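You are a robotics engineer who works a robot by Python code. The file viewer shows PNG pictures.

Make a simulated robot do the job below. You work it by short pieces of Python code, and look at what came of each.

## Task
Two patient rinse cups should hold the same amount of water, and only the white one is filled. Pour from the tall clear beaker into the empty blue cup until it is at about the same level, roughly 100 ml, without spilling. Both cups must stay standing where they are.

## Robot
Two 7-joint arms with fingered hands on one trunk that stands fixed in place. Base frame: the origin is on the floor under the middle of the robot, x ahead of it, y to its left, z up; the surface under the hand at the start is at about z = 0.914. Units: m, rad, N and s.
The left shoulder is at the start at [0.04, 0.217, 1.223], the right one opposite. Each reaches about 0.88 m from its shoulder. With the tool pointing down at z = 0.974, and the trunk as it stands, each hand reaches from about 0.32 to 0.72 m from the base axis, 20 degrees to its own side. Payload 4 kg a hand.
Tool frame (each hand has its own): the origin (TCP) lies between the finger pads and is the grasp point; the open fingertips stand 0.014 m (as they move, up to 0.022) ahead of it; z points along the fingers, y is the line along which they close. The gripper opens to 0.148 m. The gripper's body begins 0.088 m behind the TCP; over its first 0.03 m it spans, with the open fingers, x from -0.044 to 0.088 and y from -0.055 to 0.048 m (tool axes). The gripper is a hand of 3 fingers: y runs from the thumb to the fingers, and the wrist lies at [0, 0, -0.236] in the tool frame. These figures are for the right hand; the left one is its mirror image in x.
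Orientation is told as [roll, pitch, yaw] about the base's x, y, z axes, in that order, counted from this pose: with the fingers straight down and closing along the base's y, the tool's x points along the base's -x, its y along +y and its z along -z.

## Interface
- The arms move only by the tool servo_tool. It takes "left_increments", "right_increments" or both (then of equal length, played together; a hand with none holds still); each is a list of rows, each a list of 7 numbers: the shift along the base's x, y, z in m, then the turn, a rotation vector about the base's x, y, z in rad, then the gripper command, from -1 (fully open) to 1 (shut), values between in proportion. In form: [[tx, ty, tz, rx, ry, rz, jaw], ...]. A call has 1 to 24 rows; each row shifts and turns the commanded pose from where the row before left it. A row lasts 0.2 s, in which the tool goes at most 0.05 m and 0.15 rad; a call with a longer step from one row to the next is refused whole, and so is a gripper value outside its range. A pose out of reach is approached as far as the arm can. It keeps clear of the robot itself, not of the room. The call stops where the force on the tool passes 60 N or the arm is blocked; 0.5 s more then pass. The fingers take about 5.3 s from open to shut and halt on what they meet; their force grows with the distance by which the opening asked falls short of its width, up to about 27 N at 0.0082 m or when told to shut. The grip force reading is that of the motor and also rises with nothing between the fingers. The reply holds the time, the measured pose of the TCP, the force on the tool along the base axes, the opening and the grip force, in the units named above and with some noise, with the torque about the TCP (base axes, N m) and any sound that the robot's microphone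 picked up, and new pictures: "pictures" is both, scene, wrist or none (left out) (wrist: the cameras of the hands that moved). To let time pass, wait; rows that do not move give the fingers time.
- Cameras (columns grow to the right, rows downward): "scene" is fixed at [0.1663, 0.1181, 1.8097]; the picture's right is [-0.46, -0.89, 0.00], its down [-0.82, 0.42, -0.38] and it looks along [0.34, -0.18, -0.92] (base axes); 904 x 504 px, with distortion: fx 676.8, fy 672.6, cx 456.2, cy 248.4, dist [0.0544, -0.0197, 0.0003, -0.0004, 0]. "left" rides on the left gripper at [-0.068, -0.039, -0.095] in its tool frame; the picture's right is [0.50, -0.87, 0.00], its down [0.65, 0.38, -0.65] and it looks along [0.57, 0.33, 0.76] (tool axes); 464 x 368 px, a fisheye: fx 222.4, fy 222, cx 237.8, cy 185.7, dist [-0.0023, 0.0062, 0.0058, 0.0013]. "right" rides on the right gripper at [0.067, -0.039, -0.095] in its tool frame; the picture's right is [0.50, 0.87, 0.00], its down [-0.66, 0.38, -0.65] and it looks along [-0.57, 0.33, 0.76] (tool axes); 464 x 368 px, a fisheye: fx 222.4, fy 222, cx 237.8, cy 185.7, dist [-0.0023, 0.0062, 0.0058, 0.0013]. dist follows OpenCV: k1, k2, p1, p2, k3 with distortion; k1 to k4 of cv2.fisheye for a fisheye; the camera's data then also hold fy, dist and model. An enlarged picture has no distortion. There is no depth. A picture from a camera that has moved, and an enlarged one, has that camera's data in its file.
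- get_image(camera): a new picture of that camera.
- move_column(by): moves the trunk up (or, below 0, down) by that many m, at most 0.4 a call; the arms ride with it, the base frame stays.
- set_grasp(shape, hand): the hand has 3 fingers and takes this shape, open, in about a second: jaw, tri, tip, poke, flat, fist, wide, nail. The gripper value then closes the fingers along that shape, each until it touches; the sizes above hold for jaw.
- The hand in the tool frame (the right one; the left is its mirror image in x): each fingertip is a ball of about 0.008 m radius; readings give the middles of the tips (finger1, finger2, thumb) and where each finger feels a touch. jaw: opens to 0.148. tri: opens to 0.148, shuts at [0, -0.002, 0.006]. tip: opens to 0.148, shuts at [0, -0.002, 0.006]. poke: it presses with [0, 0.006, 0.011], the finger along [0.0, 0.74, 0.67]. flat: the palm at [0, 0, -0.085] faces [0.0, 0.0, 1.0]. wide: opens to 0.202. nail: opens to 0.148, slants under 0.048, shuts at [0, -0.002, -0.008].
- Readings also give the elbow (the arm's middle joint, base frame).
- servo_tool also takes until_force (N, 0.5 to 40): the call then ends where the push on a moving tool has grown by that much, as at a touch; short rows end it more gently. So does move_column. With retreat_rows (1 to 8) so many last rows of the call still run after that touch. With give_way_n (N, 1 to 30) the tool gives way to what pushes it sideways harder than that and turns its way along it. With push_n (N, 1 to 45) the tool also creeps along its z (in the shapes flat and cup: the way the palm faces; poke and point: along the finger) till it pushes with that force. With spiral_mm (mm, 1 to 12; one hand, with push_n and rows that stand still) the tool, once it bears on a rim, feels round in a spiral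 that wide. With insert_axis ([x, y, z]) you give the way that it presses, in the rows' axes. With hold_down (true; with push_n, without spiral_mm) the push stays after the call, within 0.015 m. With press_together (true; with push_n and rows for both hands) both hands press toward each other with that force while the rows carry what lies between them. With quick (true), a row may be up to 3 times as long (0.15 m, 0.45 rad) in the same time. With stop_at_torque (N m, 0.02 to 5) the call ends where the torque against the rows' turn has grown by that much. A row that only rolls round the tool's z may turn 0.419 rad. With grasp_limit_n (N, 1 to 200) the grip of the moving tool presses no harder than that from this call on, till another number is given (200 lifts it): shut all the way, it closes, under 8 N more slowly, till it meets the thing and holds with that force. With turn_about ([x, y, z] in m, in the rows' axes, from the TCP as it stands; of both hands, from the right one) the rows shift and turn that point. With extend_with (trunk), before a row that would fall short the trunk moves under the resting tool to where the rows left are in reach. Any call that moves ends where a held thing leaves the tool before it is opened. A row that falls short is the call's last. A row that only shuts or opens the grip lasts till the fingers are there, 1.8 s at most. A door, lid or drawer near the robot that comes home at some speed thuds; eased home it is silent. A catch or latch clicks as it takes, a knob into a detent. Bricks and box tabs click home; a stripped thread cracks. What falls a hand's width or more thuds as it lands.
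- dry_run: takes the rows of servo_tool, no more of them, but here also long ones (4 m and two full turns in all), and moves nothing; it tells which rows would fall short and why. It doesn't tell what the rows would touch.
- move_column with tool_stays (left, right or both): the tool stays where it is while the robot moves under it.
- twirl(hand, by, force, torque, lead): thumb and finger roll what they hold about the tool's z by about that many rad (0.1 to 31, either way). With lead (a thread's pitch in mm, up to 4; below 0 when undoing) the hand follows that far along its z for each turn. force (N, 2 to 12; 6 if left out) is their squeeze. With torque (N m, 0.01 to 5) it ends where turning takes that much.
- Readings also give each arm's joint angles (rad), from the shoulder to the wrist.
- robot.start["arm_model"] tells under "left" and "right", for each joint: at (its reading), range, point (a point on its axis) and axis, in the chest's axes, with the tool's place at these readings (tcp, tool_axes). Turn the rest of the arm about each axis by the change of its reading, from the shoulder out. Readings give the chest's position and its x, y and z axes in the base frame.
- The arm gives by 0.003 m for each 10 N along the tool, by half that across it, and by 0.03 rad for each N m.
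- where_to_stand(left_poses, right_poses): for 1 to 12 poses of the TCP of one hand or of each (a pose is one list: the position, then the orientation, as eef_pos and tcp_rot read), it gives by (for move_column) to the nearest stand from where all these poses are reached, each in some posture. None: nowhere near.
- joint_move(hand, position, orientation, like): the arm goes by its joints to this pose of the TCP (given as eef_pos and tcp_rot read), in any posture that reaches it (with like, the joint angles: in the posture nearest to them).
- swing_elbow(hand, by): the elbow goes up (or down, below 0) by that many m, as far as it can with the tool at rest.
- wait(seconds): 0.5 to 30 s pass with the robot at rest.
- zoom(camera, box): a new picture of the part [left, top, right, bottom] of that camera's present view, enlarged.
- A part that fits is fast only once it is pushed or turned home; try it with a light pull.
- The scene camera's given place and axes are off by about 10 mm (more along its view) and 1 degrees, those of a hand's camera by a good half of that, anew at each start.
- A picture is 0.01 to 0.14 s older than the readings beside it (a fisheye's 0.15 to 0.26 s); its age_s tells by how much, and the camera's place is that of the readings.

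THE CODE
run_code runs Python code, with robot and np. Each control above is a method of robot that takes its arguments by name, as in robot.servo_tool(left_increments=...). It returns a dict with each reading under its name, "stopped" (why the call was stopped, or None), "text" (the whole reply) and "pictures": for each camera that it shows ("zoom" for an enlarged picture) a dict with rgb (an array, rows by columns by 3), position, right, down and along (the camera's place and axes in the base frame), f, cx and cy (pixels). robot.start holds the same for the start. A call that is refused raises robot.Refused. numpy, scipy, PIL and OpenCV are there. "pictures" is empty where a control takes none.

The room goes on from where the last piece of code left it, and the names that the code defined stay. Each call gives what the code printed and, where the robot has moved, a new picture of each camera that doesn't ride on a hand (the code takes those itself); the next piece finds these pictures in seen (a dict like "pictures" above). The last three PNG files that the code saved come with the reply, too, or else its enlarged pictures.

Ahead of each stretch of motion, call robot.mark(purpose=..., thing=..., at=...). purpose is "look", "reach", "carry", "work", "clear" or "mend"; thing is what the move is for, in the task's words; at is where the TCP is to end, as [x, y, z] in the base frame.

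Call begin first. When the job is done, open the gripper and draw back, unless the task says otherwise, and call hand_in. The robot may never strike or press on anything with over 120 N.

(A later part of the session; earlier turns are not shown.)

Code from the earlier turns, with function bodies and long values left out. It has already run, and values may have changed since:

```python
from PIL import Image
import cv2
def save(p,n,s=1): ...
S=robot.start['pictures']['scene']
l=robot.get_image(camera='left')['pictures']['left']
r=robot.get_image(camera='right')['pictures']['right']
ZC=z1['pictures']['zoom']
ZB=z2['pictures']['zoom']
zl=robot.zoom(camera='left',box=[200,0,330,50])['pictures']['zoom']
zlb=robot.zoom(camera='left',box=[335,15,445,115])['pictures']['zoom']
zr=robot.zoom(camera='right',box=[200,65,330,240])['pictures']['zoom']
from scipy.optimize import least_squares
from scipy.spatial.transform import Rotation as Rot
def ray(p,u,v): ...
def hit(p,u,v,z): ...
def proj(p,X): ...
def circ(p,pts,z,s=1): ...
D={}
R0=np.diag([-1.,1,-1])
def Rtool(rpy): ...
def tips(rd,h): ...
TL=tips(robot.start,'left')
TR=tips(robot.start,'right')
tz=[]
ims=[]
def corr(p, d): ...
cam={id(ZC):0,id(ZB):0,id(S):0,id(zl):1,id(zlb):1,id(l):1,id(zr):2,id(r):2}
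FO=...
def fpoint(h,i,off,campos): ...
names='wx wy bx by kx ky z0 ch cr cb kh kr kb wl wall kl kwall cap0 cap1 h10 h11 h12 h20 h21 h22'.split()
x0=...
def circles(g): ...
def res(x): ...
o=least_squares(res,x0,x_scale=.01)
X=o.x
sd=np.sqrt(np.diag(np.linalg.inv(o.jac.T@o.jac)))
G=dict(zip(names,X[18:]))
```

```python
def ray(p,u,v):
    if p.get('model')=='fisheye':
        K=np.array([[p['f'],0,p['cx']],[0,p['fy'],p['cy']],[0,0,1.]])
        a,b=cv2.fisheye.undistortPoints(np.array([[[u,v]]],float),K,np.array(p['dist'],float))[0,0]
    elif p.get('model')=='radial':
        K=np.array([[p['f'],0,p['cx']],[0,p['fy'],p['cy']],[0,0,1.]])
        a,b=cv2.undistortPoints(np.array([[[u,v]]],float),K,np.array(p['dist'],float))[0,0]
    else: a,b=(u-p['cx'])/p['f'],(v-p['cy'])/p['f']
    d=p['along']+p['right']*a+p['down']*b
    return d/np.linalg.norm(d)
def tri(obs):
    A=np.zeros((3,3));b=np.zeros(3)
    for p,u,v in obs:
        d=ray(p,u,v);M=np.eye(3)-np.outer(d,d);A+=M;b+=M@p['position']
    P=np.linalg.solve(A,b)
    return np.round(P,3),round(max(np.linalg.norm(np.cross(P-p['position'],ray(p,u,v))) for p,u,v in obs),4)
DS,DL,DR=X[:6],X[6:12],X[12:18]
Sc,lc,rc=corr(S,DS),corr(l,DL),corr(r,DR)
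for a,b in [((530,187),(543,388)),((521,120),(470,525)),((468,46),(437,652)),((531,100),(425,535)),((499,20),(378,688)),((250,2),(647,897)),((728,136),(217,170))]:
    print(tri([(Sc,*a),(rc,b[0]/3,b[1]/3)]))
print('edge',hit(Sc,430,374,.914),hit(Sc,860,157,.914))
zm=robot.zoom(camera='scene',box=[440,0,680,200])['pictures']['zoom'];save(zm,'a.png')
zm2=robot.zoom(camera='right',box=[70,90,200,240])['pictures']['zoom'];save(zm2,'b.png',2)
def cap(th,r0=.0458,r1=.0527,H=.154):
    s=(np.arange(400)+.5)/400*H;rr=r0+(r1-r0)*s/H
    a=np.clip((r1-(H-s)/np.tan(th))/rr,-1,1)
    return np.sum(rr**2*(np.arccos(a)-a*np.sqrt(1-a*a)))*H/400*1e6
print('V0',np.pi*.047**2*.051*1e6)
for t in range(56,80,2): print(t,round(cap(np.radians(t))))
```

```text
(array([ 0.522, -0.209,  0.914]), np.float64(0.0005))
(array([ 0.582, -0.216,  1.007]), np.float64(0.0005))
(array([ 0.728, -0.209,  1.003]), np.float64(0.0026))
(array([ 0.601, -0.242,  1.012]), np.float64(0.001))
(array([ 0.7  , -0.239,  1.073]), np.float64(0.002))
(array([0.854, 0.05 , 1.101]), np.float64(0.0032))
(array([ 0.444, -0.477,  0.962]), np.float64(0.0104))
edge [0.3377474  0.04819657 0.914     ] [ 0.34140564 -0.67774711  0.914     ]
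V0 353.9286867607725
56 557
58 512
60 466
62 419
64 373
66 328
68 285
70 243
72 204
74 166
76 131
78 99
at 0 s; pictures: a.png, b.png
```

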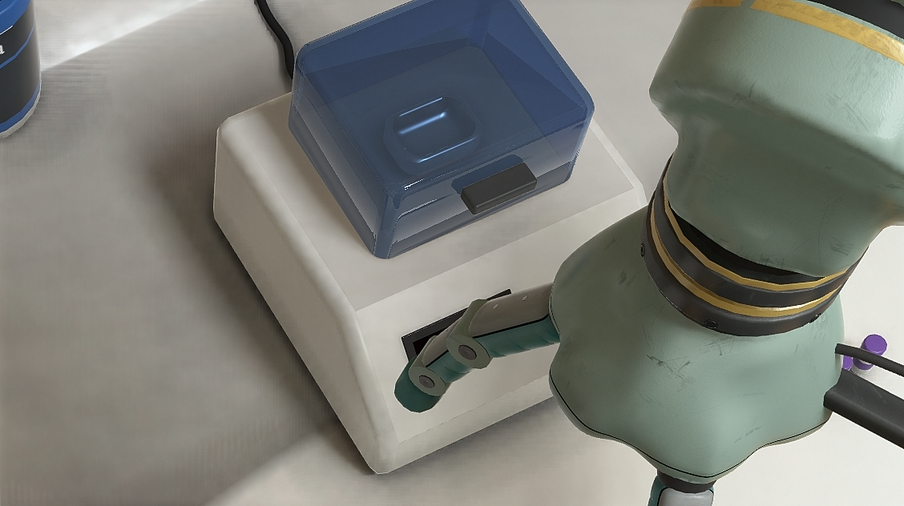

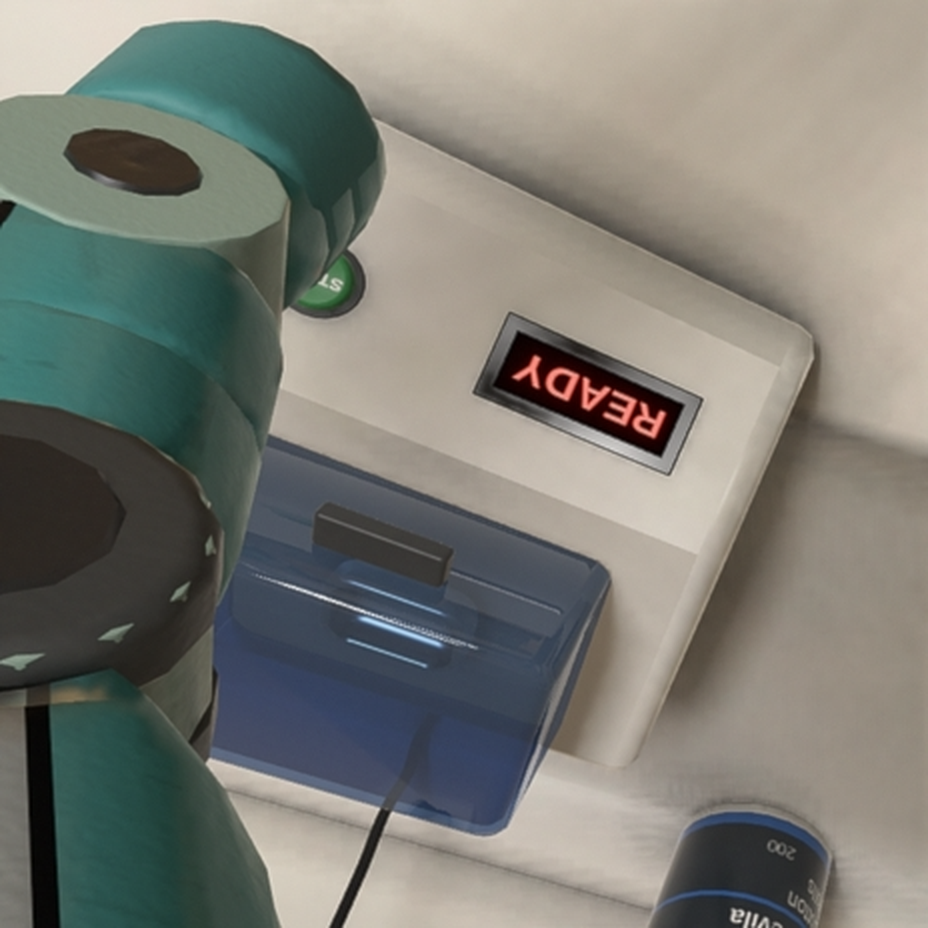

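```python
K0=np.array([G['kx'],G['ky'],G['z0']]);KH=G['kh'];KR=G['kr'];KB=G['kb']
BC=np.array([G['bx'],G['by'],G['z0']+G['ch']]);WC=np.array([G['wx'],G['wy'],G['z0']+G['ch']])
DEP=.013
def Rz(a): return Rot.from_euler('z',a,degrees=True).as_matrix()
def pourpose(dang,tilt,lip,tdir):
    # tdir: base angle of the lip direction at yaw 0
    d=Rz(dang)@[1,0,0];ax=np.cross([0,0,1],d)
    Rm=Rot.from_rotvec(ax*np.radians(tilt)).as_matrix()@Rz(dang-tdir)@R0
    lt=R0.T@(Rz(tdir)@[KR,0,0])+[0,0,-DEP]
    return np.array(lip)-Rm@lt,Rm
def rows_between(poses,jaw):
    return [[*(b[0]-a[0]),*Rot.from_matrix(b[1]@a[1].T).as_rotvec(),jaw] for a,b in zip(poses[:-1],poses[1:])]
cur=(np.array(robot.start['right_eef_pos']),Rtool(robot.start['right_tcp_rot']))
for dang,tdir,yg in [(-70,-30,-20),(-60,-30,0),(-50,-30,0),(165,90,75)]:
    Rg=Rz(yg)@R0;g=K0+[0,0,KH-DEP]
    P=[cur,(g+[0,0,.06],Rg),(g,Rg),(g+[0,0,.08],Rg),pourpose(dang,35,BC+[0,0,.12],tdir),pourpose(dang,60,BC+[0,0,.025],tdir),pourpose(dang,76,BC+[0,0,.02],tdir)]
    print(dang,robot.dry_run(right_increments=np.array(rows_between(P,-1)).tolist())['text'])
AM=robot.start['arm_model']['right'];CH=np.array(robot.start['chest position']);CA=np.array(robot.start['chest axes']).T
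def fk(q):
    Rm=np.eye(3);t=np.zeros(3);pts=[]
    for a,p,ax,qq in zip(AM['at'],AM['point'],AM['axis'],q):
        p=np.array(p);pts.append(Rm@p+t)
        Ri=Rot.from_rotvec(np.array(ax)*(qq-a)).as_matrix()
        t=t+Rm@(p-Ri@p);Rm=Rm@Ri
    return CH+CA@(Rm@AM['tcp']+t),CA@Rm@np.array(AM['tool_axes']).T,CH+np.array(pts)@CA.T
RG=np.array(AM['range'])
def ik(pose,q0):
    def f(q):
        p,Rm,_=fk(q);return np.r_[(p-pose[0])*10,Rot.from_matrix(Rm@pose[1].T).as_rotvec()*3,(q-q0)*.05]
    o=least_squares(f,q0,bounds=(RG[:,0],RG[:,1]));return o.x,np.linalg.norm(o.fun[:6])
def interp(a,b,s): return a[0]+(b[0]-a[0])*s,Rot.from_rotvec(Rot.from_matrix(b[1]@a[1].T).as_rotvec()*s).as_matrix()@a[1]
for dang,tdir,yg in [(-70,-30,-20),(-60,-30,0),(165,90,75)]:
    Rg=Rz(yg)@R0;g=K0+[0,0,KH-DEP];q=np.array(AM['at']);print(dang)
    P=[cur,(g+[0,0,.06],Rg),(g,Rg),(g+[0,0,.08],Rg),pourpose(dang,35,BC+[0,0,.12],tdir),pourpose(dang,60,BC+[0,0,.025],tdir),pourpose(dang,76,BC+[0,0,.02],tdir)]
    for a,b in zip(P[:-1],P[1:]):
        for s in np.linspace(0,1,6)[1:]: q,e=ik(interp(a,b,s),q)
        pts=fk(q)[2];print(np.round(q,2),round(e,3),'elbow',np.round(pts[3],2),'wrist',np.round(pts[5],2))
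```

```text
-70 every row is in reach
right fingertips at the last pose, as now bent (base frame): [[0.507, 0.069, 1.145], [0.584, 0.066, 1.025], [0.45, 0.017, 1.025]]
-60 every row is in reach
right fingertips at the last pose, as now bent (base frame): [[0.498, 0.066, 1.145], [0.575, 0.075, 1.025], [0.452, 0.004, 1.025]]
-50 every row is in reach
right fingertips at the last pose, as now bent (base frame): [[0.491, 0.061, 1.145], [0.565, 0.083, 1.025], [0.456, -0.008, 1.025]]
165 every row is in reach
right fingertips at the last pose, as now bent (base frame): [[0.527, -0.053, 1.025], [0.564, 0.084, 1.025], [0.574, 0.008, 1.145]]
-70
[ 1.71  0.53 -1.28  2.04 -2.14  2.32  2.64] 0.0 elbow [ 0.37 -0.37  1.28] wrist [ 0.4  -0.11  1.36]
[ 1.58  0.54 -1.32  2.1  -2.23  2.24  2.7 ] 0.0 elbow [ 0.37 -0.38  1.23] wrist [ 0.4  -0.11  1.3 ]
[ 1.76  0.52 -1.27  2.01 -2.12  2.34  2.61] 0.0 elbow [ 0.36 -0.37  1.29] wrist [ 0.4  -0.11  1.38]
[ 1.46  0.18 -0.99  1.32 -2.06  2.03  2.77] 0.0 elbow [ 0.4  -0.26  1.2 ] wrist [ 0.55 -0.06  1.33]
[ 1.09  0.25 -0.76  1.31 -1.89  1.83  2.6 ] 0.0 elbow [ 0.37 -0.29  1.08] wrist [ 0.58 -0.14  1.18]
[ 0.98  0.24 -0.64  1.21 -1.73  1.83  2.44] 0.0 elbow [ 0.35 -0.29  1.04] wrist [ 0.6  -0.17  1.12]
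-60
[ 1.74  0.53 -1.32  2.04 -2.09  2.26  2.31] 0.0 elbow [ 0.36 -0.38  1.29] wrist [ 0.4  -0.11  1.36]
[ 1.62  0.55 -1.36  2.1  -2.18  2.18  2.38] 0.0 elbow [ 0.37 -0.38  1.24] wrist [ 0.4  -0.11  1.3 ]
[ 1.79  0.53 -1.31  2.01 -2.07  2.28  2.29] 0.0 elbow [ 0.36 -0.37  1.3 ] wrist [ 0.4  -0.11  1.38]
[ 1.51  0.17 -1.07  1.24 -1.97  2.07  2.55] 0.0 elbow [ 0.41 -0.25  1.22] wrist [ 0.57 -0.05  1.33]
[ 1.2   0.23 -0.9   1.13 -1.79  1.95  2.34] 0.0 elbow [ 0.38 -0.27  1.11] wrist [ 0.61 -0.12  1.18]
[ 1.12  0.21 -0.82  0.97 -1.65  2.01  2.15] 0.0 elbow [ 0.38 -0.27  1.08] wrist [ 0.63 -0.16  1.12]
165
[ 1.84  0.55 -1.45  2.04 -1.96  2.09  1.07] 0.0 elbow [ 0.36 -0.38  1.31] wrist [ 0.4  -0.11  1.36]
[ 1.72  0.56 -1.5   2.1  -2.05  2.01  1.15] 0.0 elbow [ 0.36 -0.38  1.27] wrist [ 0.4  -0.11  1.3 ]
[ 1.88  0.54 -1.44  2.01 -1.93  2.12  1.04] 0.0 elbow [ 0.35 -0.38  1.33] wrist [ 0.4  -0.11  1.38]
[ 1.92  0.13 -1.7   1.62 -2.45  1.92  1.13] 0.0 elbow [ 0.39 -0.23  1.35] wrist [0.45 0.04 1.33]
[ 1.94 -0.06 -2.12  1.9  -2.86  1.94  1.71] 0.001 elbow [ 0.39 -0.17  1.34] wrist [0.37 0.06 1.18]
[ 2.07 -0.36 -2.42  1.94 -2.86  1.97  2.09] 0.0 elbow [ 0.35 -0.07  1.36] wrist [0.33 0.07 1.12]
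at 0 s; pictures: scene
```

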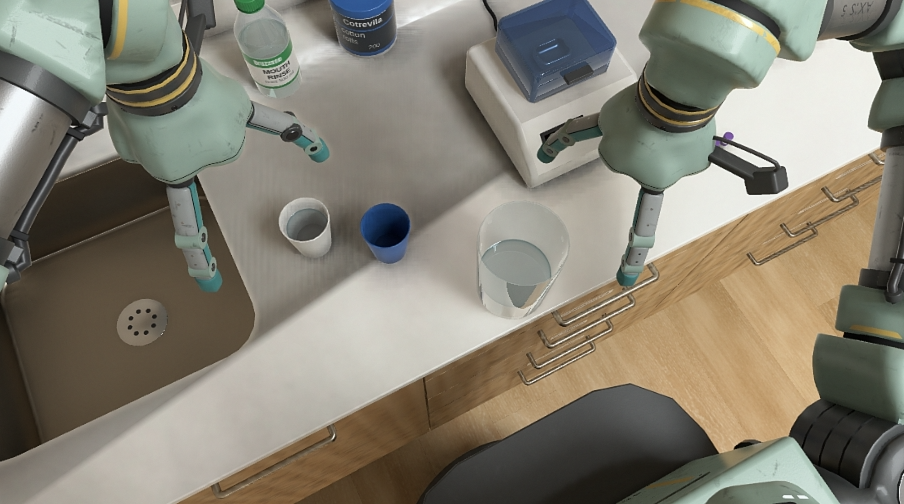

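```python
DANG,TDIR,YG=-70,-30,-15
Rg=Rz(YG)@R0;gp=K0+[0,0,KH-DEP]
ease=lambda s:s*s*(3-2*s)
robot.mark(purpose='reach',thing='tall clear beaker',at=gp.tolist())
pre=gp+[0,0,.055];P=[]
for s in np.linspace(0,1,8):
    a=ease(min(1,s*1.2));p,Rm=interp(cur,(pre,Rg),a);p[2]=cur[0][2]+(pre[2]-cur[0][2])*ease(s);P.append((p,Rm))
rd=robot.servo_tool(right_increments=np.array(rows_between(P,-1)).tolist(),pictures='wrist');cmd=P[-1]
print(rd['text'])
def ring(c,rad,Rm=np.eye(3),n=60):
    a=np.linspace(0,2*np.pi,n,endpoint=False);return np.array(c)+np.c_[rad*np.cos(a),rad*np.sin(a),0*a]@Rm.T
def overlay(p,d,rings,name,s=1):
    q=corr(p,d);im=cv2.resize(p['rgb'],None,fx=s,fy=s,interpolation=cv2.INTER_CUBIC)
    for Rr in rings:
        for u,v in (proj(q,Rr)+.5)*s-.5:
            if abs(u)<5000 and abs(v)<5000: cv2.circle(im,(int(round(u)),int(round(v))),1,(255,0,0),-1)
    Image.fromarray(im).save(name)
C=circles(G);RINGS={k:ring(v[:3],v[3]) for k,v in C.items()}
gi=robot.get_image(camera='right');print(gi.keys(),gi['text']);r2=gi['pictures']['right']
overlay(r2,DR,[RINGS[k] for k in('kr','kb','br','wr')],'a.png',3)
```

```text
t: 2.8
left_eef_pos: [0.4855, 0.1592, 1.2912]
left_tcp_rot: [0.0, 0.002, 0.0]
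left_contact_force: [0.0, -0.2, 0.8]
left_torque: [0.02, 0.02, 0.03]
left_grip_width: 0.148
left_grip_force: 0.2
left_shape: jaw
left_fingertips: [[-0.0708, 0.0412, 0.0055], [0.0709, 0.0409, 0.0063], [-0.0003, -0.0822, 0.0056]]
left_joint angles: [2.398, 0.435, -1.976, 1.37, -1.592, 2.133, -1.471]
left_elbow: [0.28, 0.3458, 1.4673]
right_eef_pos: [0.3959, -0.1047, 1.1191]
right_tcp_rot: [-0.002, 0.001, -0.263]
right_contact_force: [0.5, 0.8, 0.8]
right_torque: [-0.01, 0.02, -0.02]
right_grip_width: 0.1479
right_grip_force: 0.0
right_shape: jaw
right_fingertips: [[0.071, 0.0404, 0.0063], [-0.0714, 0.0406, 0.0062], [0.0004, -0.082, 0.0059]]
right_joint angles: [1.721, 0.52, -1.292, 2.056, -2.122, 2.292, 2.587]
right_elbow: [0.3685, -0.3728, 1.2813]
right joints allow a turn about the tool's z of: [0.698, -5.76]
trunk travel left (down, up): [-0.394, 0.112]
chest position: [0.0065, 0.0008, 1.2216]
chest axes: [[1.0, 0.0, -0.0045], [0.0, 1.0, 0.0], [0.0045, 0.0, 1.0]]
dict_keys(['stopped', 'text', 'taken', 'pictures']) taken
at 3 s; pictures: scene, a.png
```

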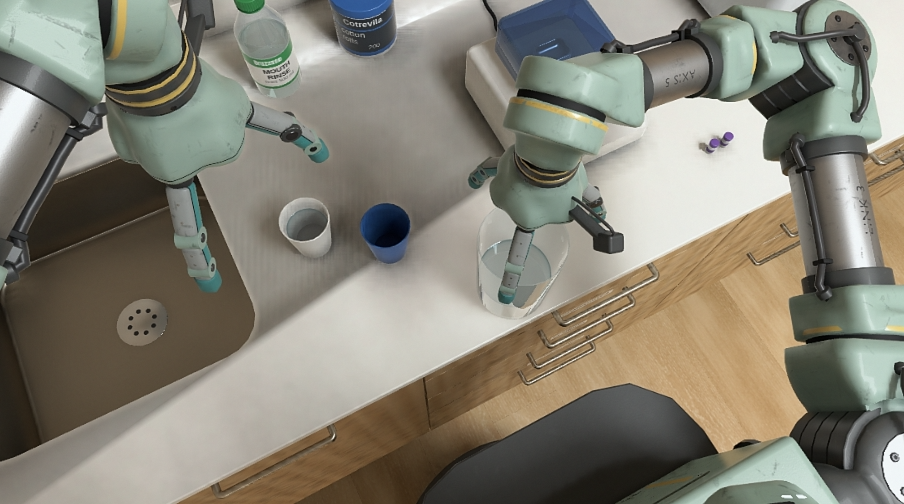

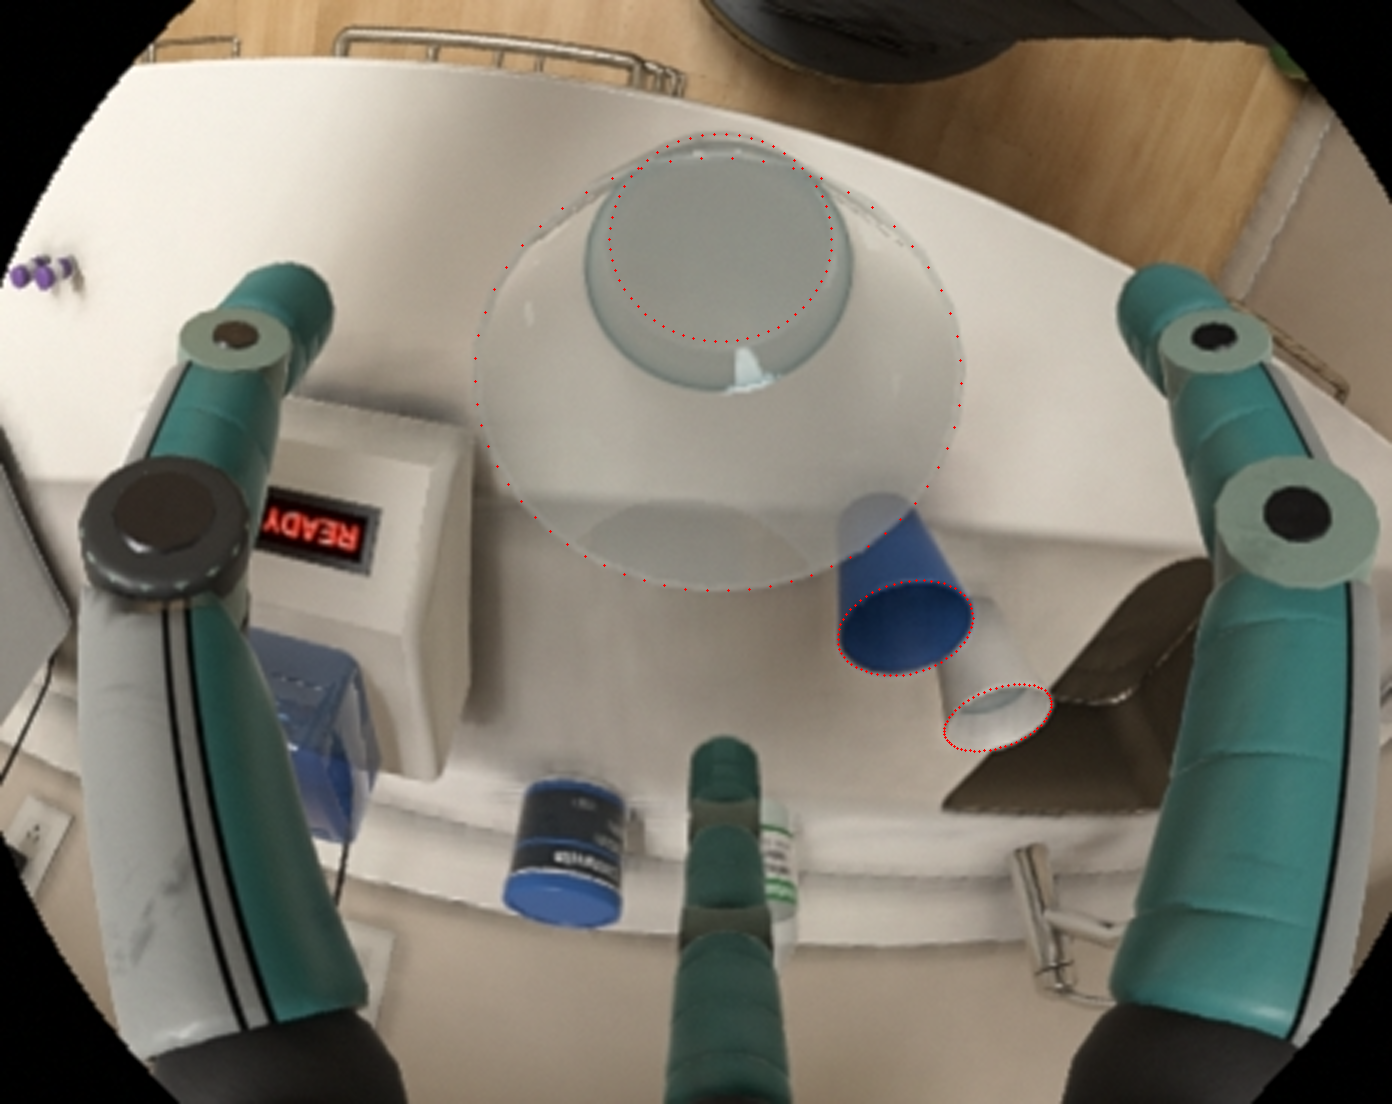

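```python
def show(rd):
    print({k.replace('right_',''):v for k,v in rd.items() if (k.startswith('right') or k in('t','stopped') or 'sound' in k or 'heard' in k)})
def pose(rd): return np.array(rd['right_eef_pos']),Rtool(rd['right_tcp_rot'])
w0=robot.wait(seconds=1.5);print(w0['text']);print(cmd[0],r2['position'],rd['pictures']['right']['position'])
zk=robot.zoom(camera='right',box=[150,35,330,205])['pictures']['zoom']
overlay(zk,DR,[RINGS[k] for k in('kr','kb','kw')],'a.png',2)
```

```text
t: 4.3
left_eef_pos: [0.4855, 0.1592, 1.2912]
left_tcp_rot: [0.0, 0.002, 0.0]
left_contact_force: [0.5, -0.5, 0.2]
left_mean force: [-0.16, 0.09, 0.11]
left_torque: [-0.02, 0.01, 0.03]
left_grip_width: 0.148
left_grip_force: 0.0
left_shape: jaw
left_fingertips: [[-0.0708, 0.0412, 0.0055], [0.0709, 0.0409, 0.0063], [-0.0003, -0.0822, 0.0056]]
left_joint angles: [2.398, 0.435, -1.976, 1.37, -1.592, 2.133, -1.471]
left_elbow: [0.28, 0.3458, 1.4673]
right_eef_pos: [0.3957, -0.1046, 1.1193]
right_tcp_rot: [-0.002, 0.001, -0.261]
right_contact_force: [0.3, -0.2, -0.1]
right_mean force: [0.02, -0.17, 0.01]
right_torque: [0.03, -0.01, 0.0]
right_grip_width: 0.1479
right_grip_force: 0.0
right_shape: jaw
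right_fingertips: [[0.071, 0.0404, 0.0063], [-0.0714, 0.0406, 0.0062], [0.0004, -0.082, 0.0059]]
right_joint angles: [1.721, 0.52, -1.292, 2.056, -2.121, 2.292, 2.587]
right_elbow: [0.3685, -0.3728, 1.2813]
trunk travel left (down, up): [-0.394, 0.112]
chest position: [0.0065, 0.0008, 1.2216]
chest axes: [[1.0, 0.0, -0.0045], [0.0, 1.0, 0.0], [0.0045, 0.0, 1.0]]
[ 0.39687438 -0.10778156  1.11654804] [ 0.3204 -0.1231  1.2145] [ 0.3204 -0.1231  1.2145]
at 4 s; pictures: scene, a.png
```

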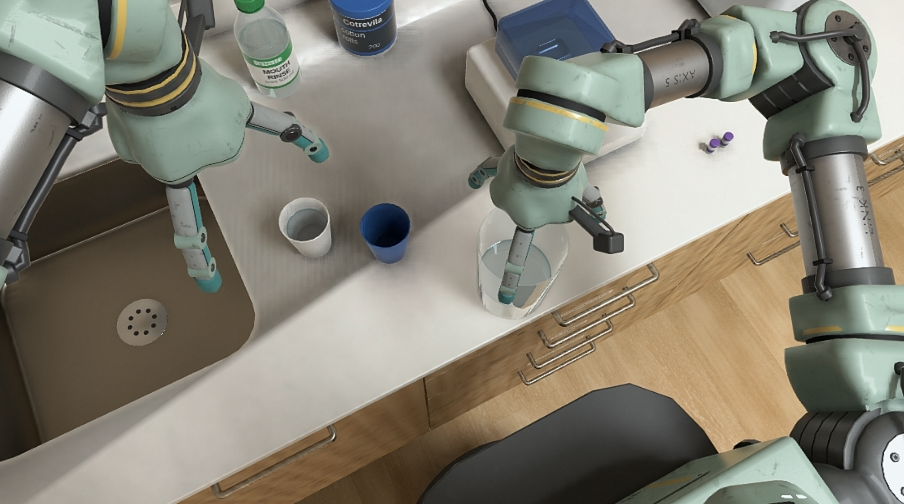

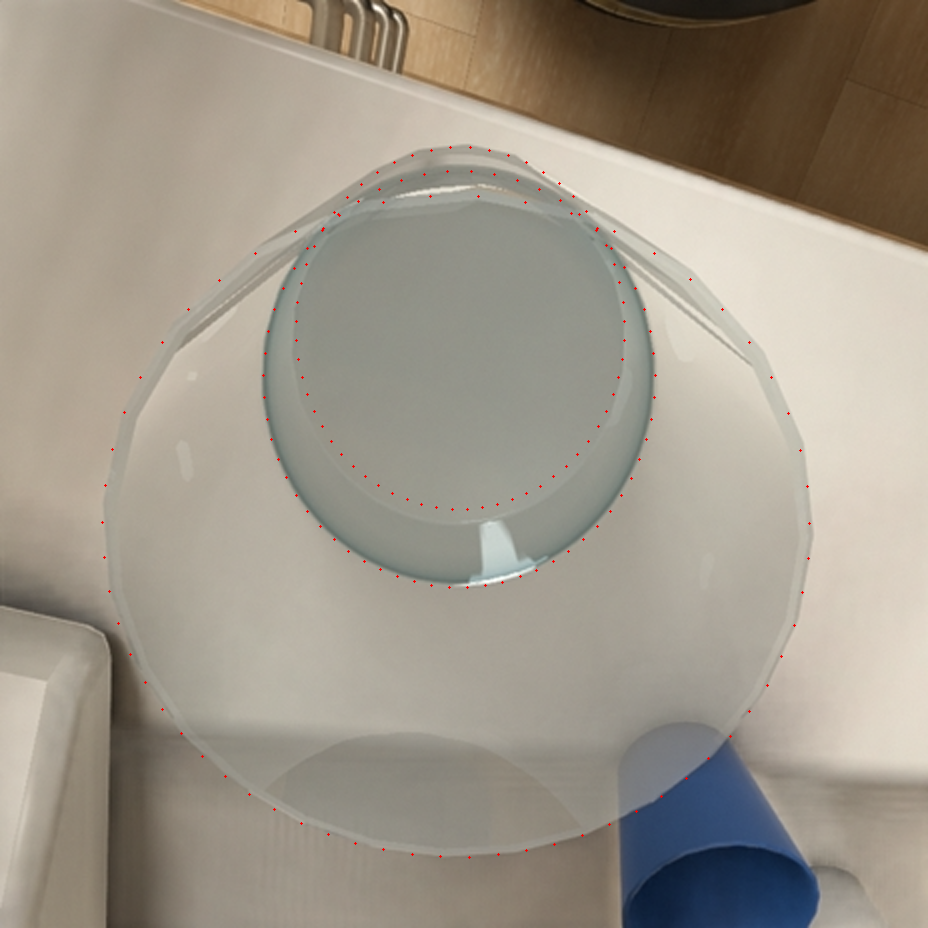

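```python
c=pose(w0)
P=[interp(c,(gp,Rg),ease(s)) for s in np.linspace(0,1,6)]
rows=np.array(rows_between(P,-1));rows[:,6]=[-1,-1,-.95,-.88,-.8]
rd=robot.servo_tool(right_increments=rows.tolist());show(rd)
e=gp-pose(rd)[0];print(e)
if np.linalg.norm(rd['right_contact_force'])<3 and np.linalg.norm(e)<.004:
    rd=robot.servo_tool(right_increments=[[*e,0,0,0,-.6],[0,0,0,0,0,0,-.2],[0,0,0,0,0,0,-.2],[0,0,0,0,0,0,-.2]],grasp_limit_n=22);show(rd)
r3=robot.get_image(camera='right')['pictures']['right']
overlay(r3,DR,[RINGS[k] for k in('kr','kb','br','wr')],'a.png',3)
save(robot.zoom(camera='scene',box=[440,170,620,330])['pictures']['zoom'],'b.png')
save(robot.zoom(camera='left',box=[360,25,445,115])['pictures']['zoom'],'c.png',2)
```

```text
{'stopped': None, 't': 5.9, 'eef_pos': [0.3972, -0.1095, 1.0615], 'tcp_rot': [-0.002, 0.001, -0.261], 'contact_force': [-0.3, -0.5, 0.2], 'torque': [0.0, 0.01, 0.02], 'grip_width': 0.131, 'grip_force': 0.1, 'shape': 'jaw', 'fingertips': [[0.0636, 0.0359, 0.0074], [-0.063, 0.0361, 0.0073], [0.0003, -0.0737, 0.0062]], 'joint angles': [1.6, 0.543, -1.337, 2.117, -2.204, 2.213, 2.637], 'elbow': [0.3653, -0.3794, 1.239], "right joints allow a turn about the tool's z of": [0.873, -5.76]}
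[-3.25623177e-04  1.71843993e-03  4.80387569e-05]
{'stopped': None, 't': 7.3, 'eef_pos': [0.3973, -0.1068, 1.0617], 'tcp_rot': [-0.002, -0.001, -0.261], 'contact_force': [-0.1, 0.5, -0.1], 'mean force': [0.3, 0.02, -0.2], 'torque': [-0.03, -0.03, -0.01], 'grip_width': 0.1005, 'grip_force': 21.8, 'shape': 'jaw', 'fingertips': [[0.049, 0.0284, 0.0057], [-0.0483, 0.0284, 0.0059], [0.0008, -0.0616, 0.0071]], 'touch': [[0.0449, 0.025, 0.0052], [-0.0451, 0.0253, 0.0061], [-0.001, -0.0542, 0.0038]], 'joint angles': [1.6, 0.538, -1.337, 2.115, -2.206, 2.215, 2.642], 'elbow': [0.3671, -0.3785, 1.241], "right joints allow a turn about the tool's z of": [0.698, -5.76]}
at 7 s; pictures: scene, a.png, b.png, c.png
```

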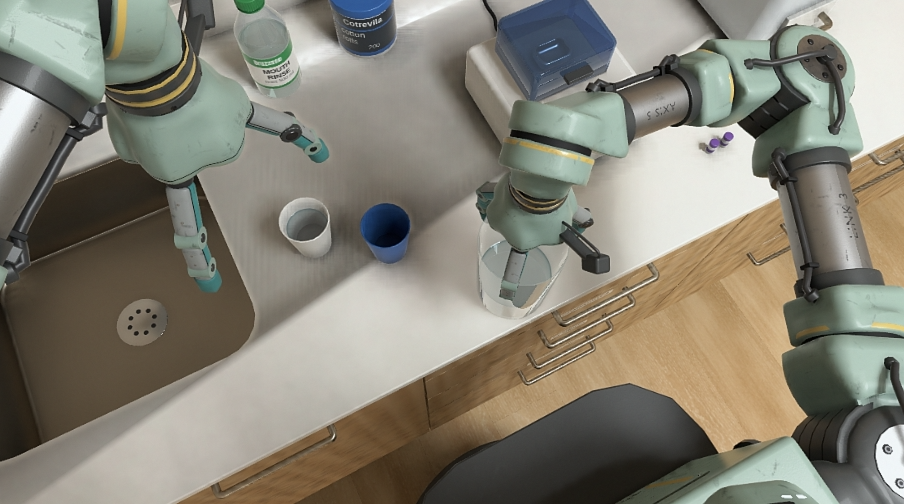

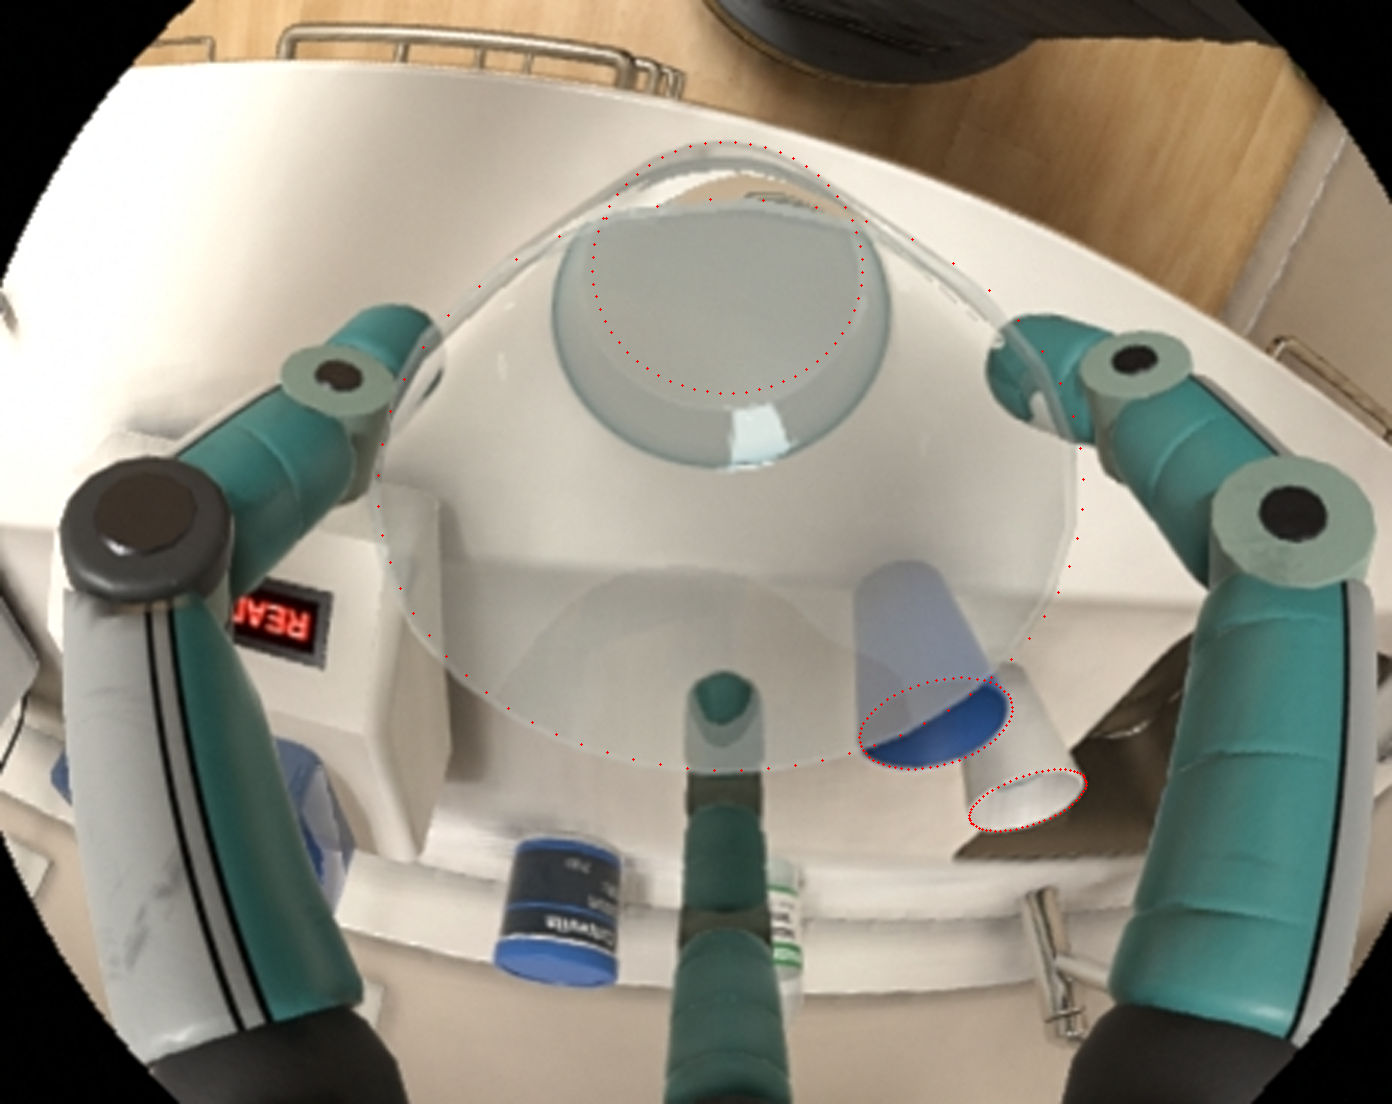

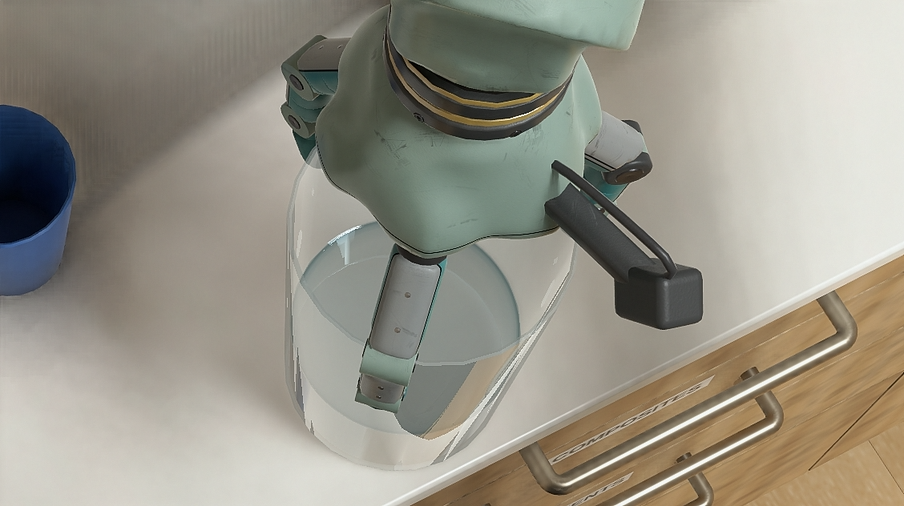

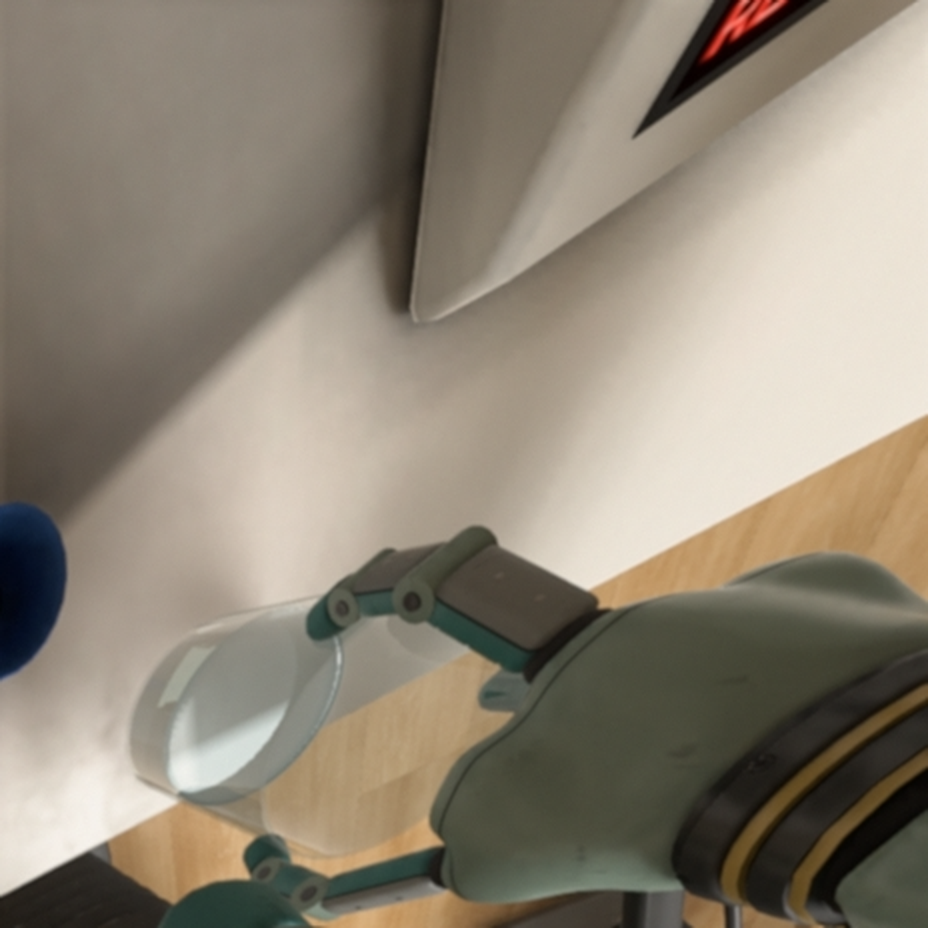

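```python
from scipy.interpolate import CubicSpline, PchipInterpolator
JAW=-.2;GRASP=pose(rd)
def orient(dang,tilt):
    d=Rz(dang)@[1,0,0];ax=np.cross([0,0,1],d)
    return Rot.from_rotvec(ax*np.radians(tilt)).as_matrix()@Rz(dang-TDIR)@R0
dvec=Rz(DANG)@[1,0,0]
BK=np.vstack([ring([0,-.001,-DEP+KH*s],KR+(KB-KR)*s) for s in np.linspace(0,1,33)]+[ring([0,0,-DEP+KH],rr) for rr in(.01,.02,.03,.04)])
def clear(ps):
    Pw=ps[0]+BK@ps[1].T;o=[]
    for c in (BC,WC):
        dr=np.hypot(*(Pw[:,:2]-c[:2]).T)-G['cr'];dz=Pw[:,2]-c[2]
        o.append(np.min(np.where((dr<0)&(dz<0),np.maximum(dr,dz),np.hypot(np.maximum(dr,0),np.maximum(dz,0)))))
    o.append(Pw[:,2].min()-.916)
    H=[([0,0,-.11],.055),([0,0,-.18],.06),([0,0,-.236],.075),([.075,-.043,-.1],.025),([.057,.033,-.05],.015),([-.057,.033,-.05],.015)]
    Lh=[(t,.015) for t in TL]+[(t+[0,0,.05],.015) for t in TL]+[(np.array([.4856,.159,1.40]),.055),(l['position'],.025)]
    o.append(min(np.linalg.norm(ps[0]+ps[1]@h-x)-a-b for h,a in H for x,b in Lh))
    return np.round(o,3)
p60=pourpose(DANG,58,BC-dvec*.006+[0,0,.028],TDIR)[0];print(p60)
W=np.array([[.399,-.103,1.115,-45,0],[.44,-.045,1.155,-55,16],[.505,0,1.125,-66,40],[*p60,DANG,58]])
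sp=CubicSpline([0,.33,.68,1],W,bc_type='natural')
def path(s): w=sp(s);return w[:3],orient(w[3],w[4])
for s in np.linspace(0,1,13): print(np.round(sp(s),3),clear(path(s)))
for t in (62,65,68,72): print(t,clear(pourpose(DANG,t,BC-dvec*.006+[0,0,.02],TDIR)))
robot.mark(purpose='carry',thing='tall clear beaker',at=p60.tolist())
P=[interp(GRASP,path(0),ease(s)) for s in np.linspace(0,1,7)]
rd=robot.servo_tool(right_increments=np.array(rows_between(P,JAW)).tolist());show(rd)
w1=robot.wait(seconds=2);show(w1)
def kr_rings(ps): return [ps[0]+ring([0,-.001,-DEP],KR)@ps[1].T,ps[0]+ring([0,-.001,-DEP+KH],KB)@ps[1].T]
r3=robot.get_image(camera='right')['pictures']['right']
overlay(r3,DR,kr_rings(pose(w1))+[RINGS[k] for k in('br','wr')],'a.png',3)
```

```text
[0.51016045 0.06225614 1.06247857]
[  0.399  -0.103   1.115 -45.      0.   ] [0.094 0.2   0.053 0.11 ]
[  0.407  -0.087   1.129 -47.402   3.567] [0.079 0.182 0.064 0.1  ]
[  0.416  -0.072   1.141 -49.854   7.328] [0.063 0.164 0.074 0.093]
[  0.427  -0.057   1.15  -52.408  11.475] [0.049 0.146 0.082 0.09 ]
[ 4.4100e-01 -4.5000e-02  1.1550e+00 -5.5112e+01  1.6203e+01] [0.036 0.126 0.086 0.081]
[ 4.5700e-01 -3.4000e-02  1.1540e+00 -5.7970e+01  2.1607e+01] [0.023 0.105 0.085 0.078]
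[ 4.7400e-01 -2.4000e-02  1.1490e+00 -6.0820e+01  2.7442e+01] [0.012 0.082 0.081 0.067]
[ 4.9100e-01 -1.3000e-02  1.1400e+00 -6.3461e+01  3.3388e+01] [0.006 0.06  0.075 0.065]
[ 5.0300e-01 -2.0000e-03  1.1270e+00 -6.5694e+01  3.9123e+01] [0.006 0.042 0.068 0.069]
[ 5.1100e-01  1.2000e-02  1.1130e+00 -6.7354e+01  4.4374e+01] [0.01  0.03  0.059 0.078]
[ 5.1300e-01  2.7000e-02  1.0970e+00 -6.8514e+01  4.9169e+01] [0.013 0.024 0.049 0.088]
[ 5.1300e-01  4.4000e-02  1.0800e+00 -6.9341e+01  5.3660e+01] [0.014 0.02  0.039 0.1  ]
[ 5.100e-01  6.200e-02  1.062e+00 -7.000e+01  5.800e+01] [0.011 0.015 0.028 0.115]
62 [0.006 0.014 0.03  0.123]
65 [0.008 0.017 0.038 0.123]
68 [0.01  0.019 0.045 0.125]
72 [0.012 0.023 0.056 0.127]
{'stopped': None, 't': 8.9, 'eef_pos': [0.3965, -0.1043, 1.1129], 'tcp_rot': [0.004, 0.003, -0.26], 'contact_force': [-0.2, 0.7, -4.5], 'torque': [-0.01, -0.01, 0.02], 'grip_width': 0.1004, 'grip_force': 22.1, 'shape': 'jaw', 'fingertips': [[0.049, 0.0284, 0.0057], [-0.0481, 0.0285, 0.0074], [0.0008, -0.0616, 0.0071]], 'touch': [[0.0445, 0.0252, 0.0061], [-0.0438, 0.0253, 0.0066], [0.0003, -0.0555, 0.0031]], 'joint angles': [1.707, 0.522, -1.293, 2.059, -2.128, 2.276, 2.594], 'elbow': [0.3658, -0.373, 1.2756], "right joints allow a turn about the tool's z of": [0.698, -5.76]}
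{'stopped': None, 't': 10.9, 'eef_pos': [0.3967, -0.1044, 1.1129], 'tcp_rot': [0.006, 0.002, -0.261], 'contact_force': [-0.7, 0.0, -4.8], 'mean force': [0.0, 0.3, -4.17], 'torque': [0.01, 0.01, 0.02], 'grip_width': 0.1004, 'grip_force': 21.4, 'shape': 'jaw', 'fingertips': [[0.049, 0.0284, 0.0057], [-0.0481, 0.0285, 0.0074], [0.0008, -0.0616, 0.0071]], 'touch': [[0.0443, 0.0249, 0.0054], [-0.0441, 0.0245, 0.0057], [0.0002, -0.0546, 0.0025]], 'joint angles': [1.707, 0.522, -1.293, 2.059, -2.128, 2.276, 2.594], 'elbow': [0.3658, -0.373, 1.2756]}
at 11 s; pictures: scene, a.png
```

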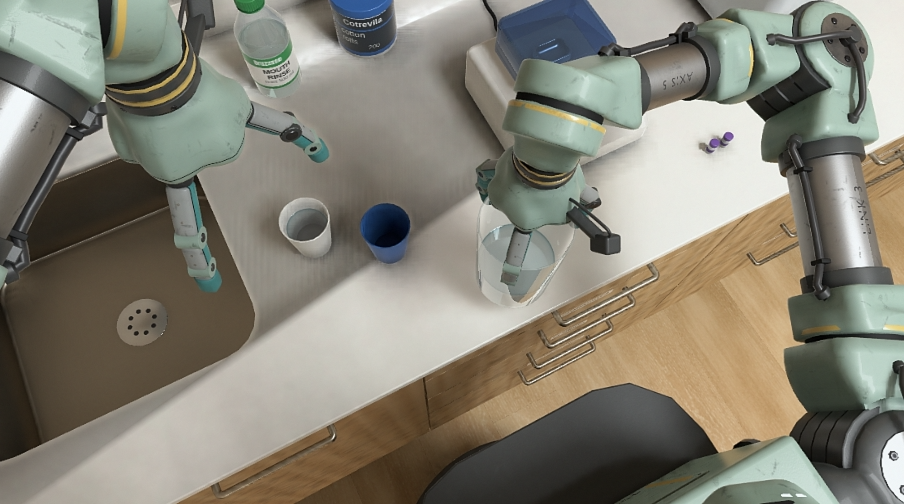

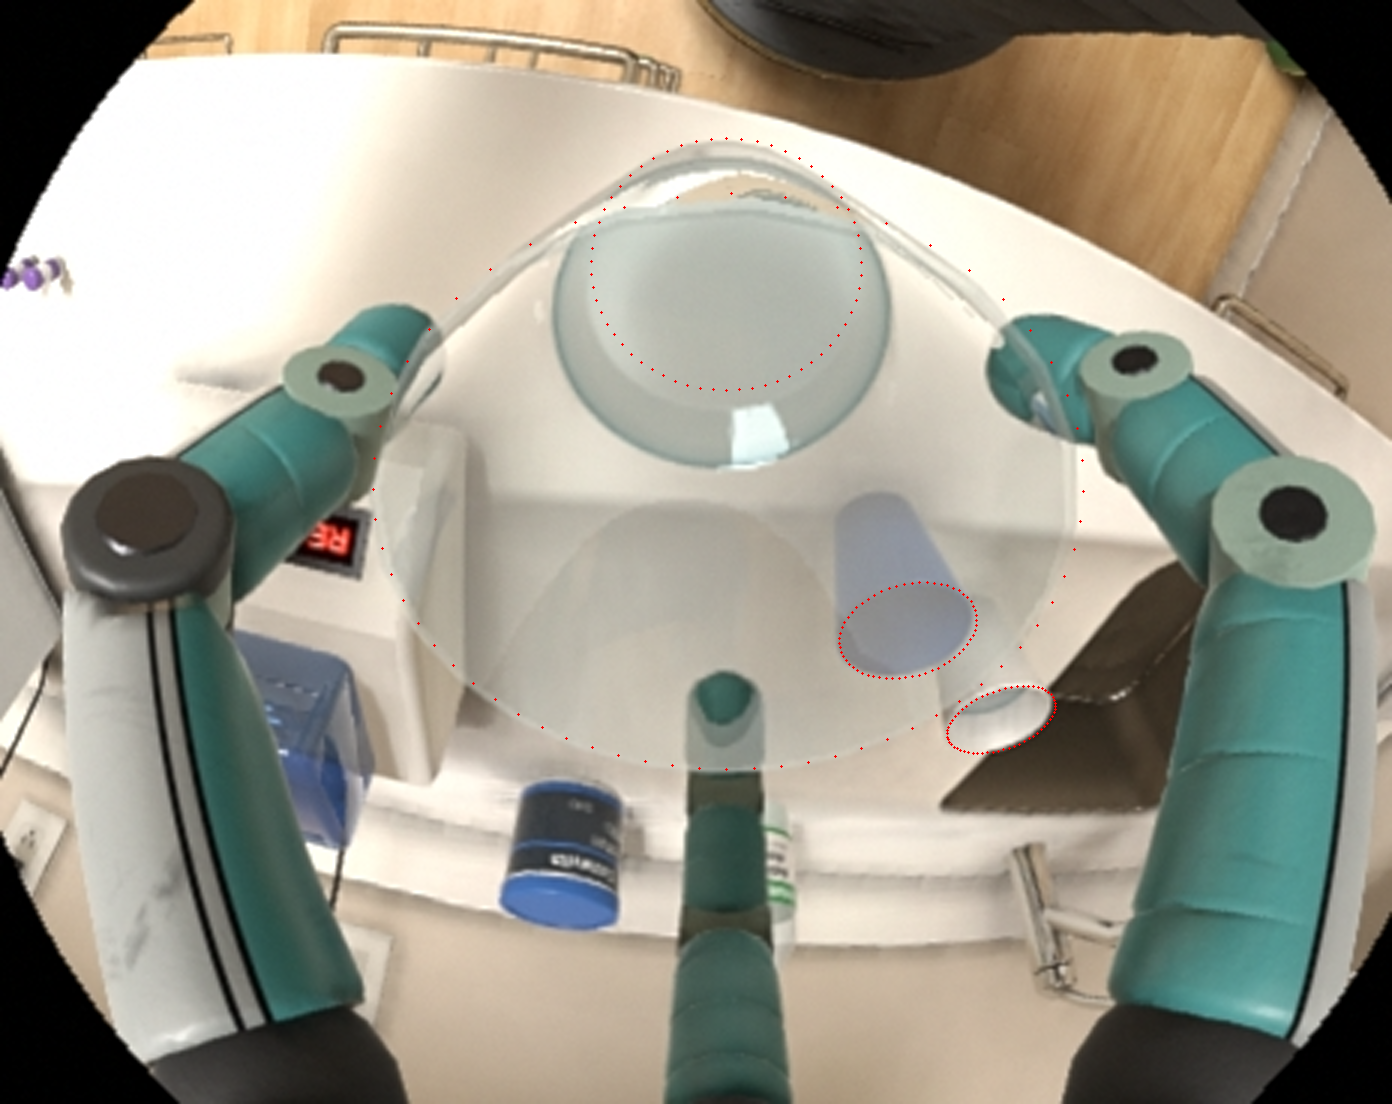

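```python
DANG=-66;dvec=Rz(DANG)@[1,0,0]
c=pose(w1)
p50=pourpose(DANG,50,BC-dvec*.010+[0,0,.065],TDIR)[0];print(p50)
W=np.array([[*c[0],-45,0],[.418,-.05,1.152,-52,14],[.463,.02,1.14,-61,34],[*p50,DANG,50]])
sp=CubicSpline([0,.33,.7,1],W,bc_type='natural')
q=np.array(w1['right_joint angles'])
for s in np.linspace(0,1,13):
    q,e=ik(path(s),q);print(np.round(sp(s),3).tolist(),clear(path(s)),np.round(q,2))
P=[c]+[path(ease(s)) for s in np.linspace(0,1,21)[1:]]
print(robot.dry_run(right_increments=np.array(rows_between(P,JAW)).tolist())['text'])
```

```text
[0.5034496  0.06940542 1.09349637]
[0.397, -0.104, 1.113, -45.0, 0.0] [0.097 0.202 0.051 0.112] [ 1.71  0.52 -1.31  2.05 -2.13  2.28  2.58]
[0.401, -0.091, 1.125, -46.664, 3.301] [0.086 0.189 0.061 0.105] [ 1.71  0.5  -1.27  1.98 -2.1   2.28  2.58]
[0.406, -0.078, 1.136, -48.37, 6.697] [0.075 0.176 0.07  0.099] [ 1.7   0.47 -1.24  1.91 -2.06  2.28  2.58]
[0.411, -0.064, 1.146, -50.161, 10.286] [0.065 0.163 0.078 0.094] [ 1.69  0.45 -1.21  1.84 -2.04  2.27  2.59]
[0.418, -0.049, 1.152, -52.08, 14.162] [0.057 0.148 0.083 0.088] [ 1.67  0.42 -1.18  1.77 -2.02  2.26  2.6 ]
[0.427, -0.034, 1.155, -54.14, 18.382] [0.049 0.133 0.086 0.076] [ 1.64  0.4  -1.14  1.71 -2.    2.24  2.62]
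[0.437, -0.018, 1.155, -56.263, 22.863] [0.044 0.116 0.086 0.066] [ 1.59  0.37 -1.11  1.64 -1.98  2.2   2.64]
[0.447, -0.002, 1.151, -58.346, 27.491] [0.042 0.101 0.083 0.058] [ 1.55  0.35 -1.07  1.58 -1.97  2.16  2.66]
[0.458, 0.014, 1.144, -60.286, 32.152] [0.042 0.086 0.079 0.054] [ 1.49  0.32 -1.03  1.53 -1.96  2.11  2.68]
[0.47, 0.029, 1.134, -61.99, 36.737] [0.043 0.073 0.072 0.052] [ 1.44  0.3  -0.99  1.48 -1.95  2.06  2.69]
[0.481, 0.043, 1.122, -63.458, 41.217] [0.042 0.06  0.064 0.056] [ 1.38  0.27 -0.96  1.43 -1.94  2.01  2.68]
[0.492, 0.056, 1.108, -64.769, 45.626] [0.04  0.048 0.056 0.066] [ 1.32  0.25 -0.93  1.37 -1.93  1.95  2.67]
[0.503, 0.069, 1.093, -66.0, 50.0] [0.037 0.035 0.047 0.081] [ 1.27  0.22 -0.9   1.31 -1.91  1.9   2.64]
every row is in reach
right fingertips at the last pose, as now bent (base frame): [[0.488, 0.108, 1.133], [0.554, 0.079, 1.068], [0.462, 0.036, 1.066]]
at 11 s; pictures: scene
```

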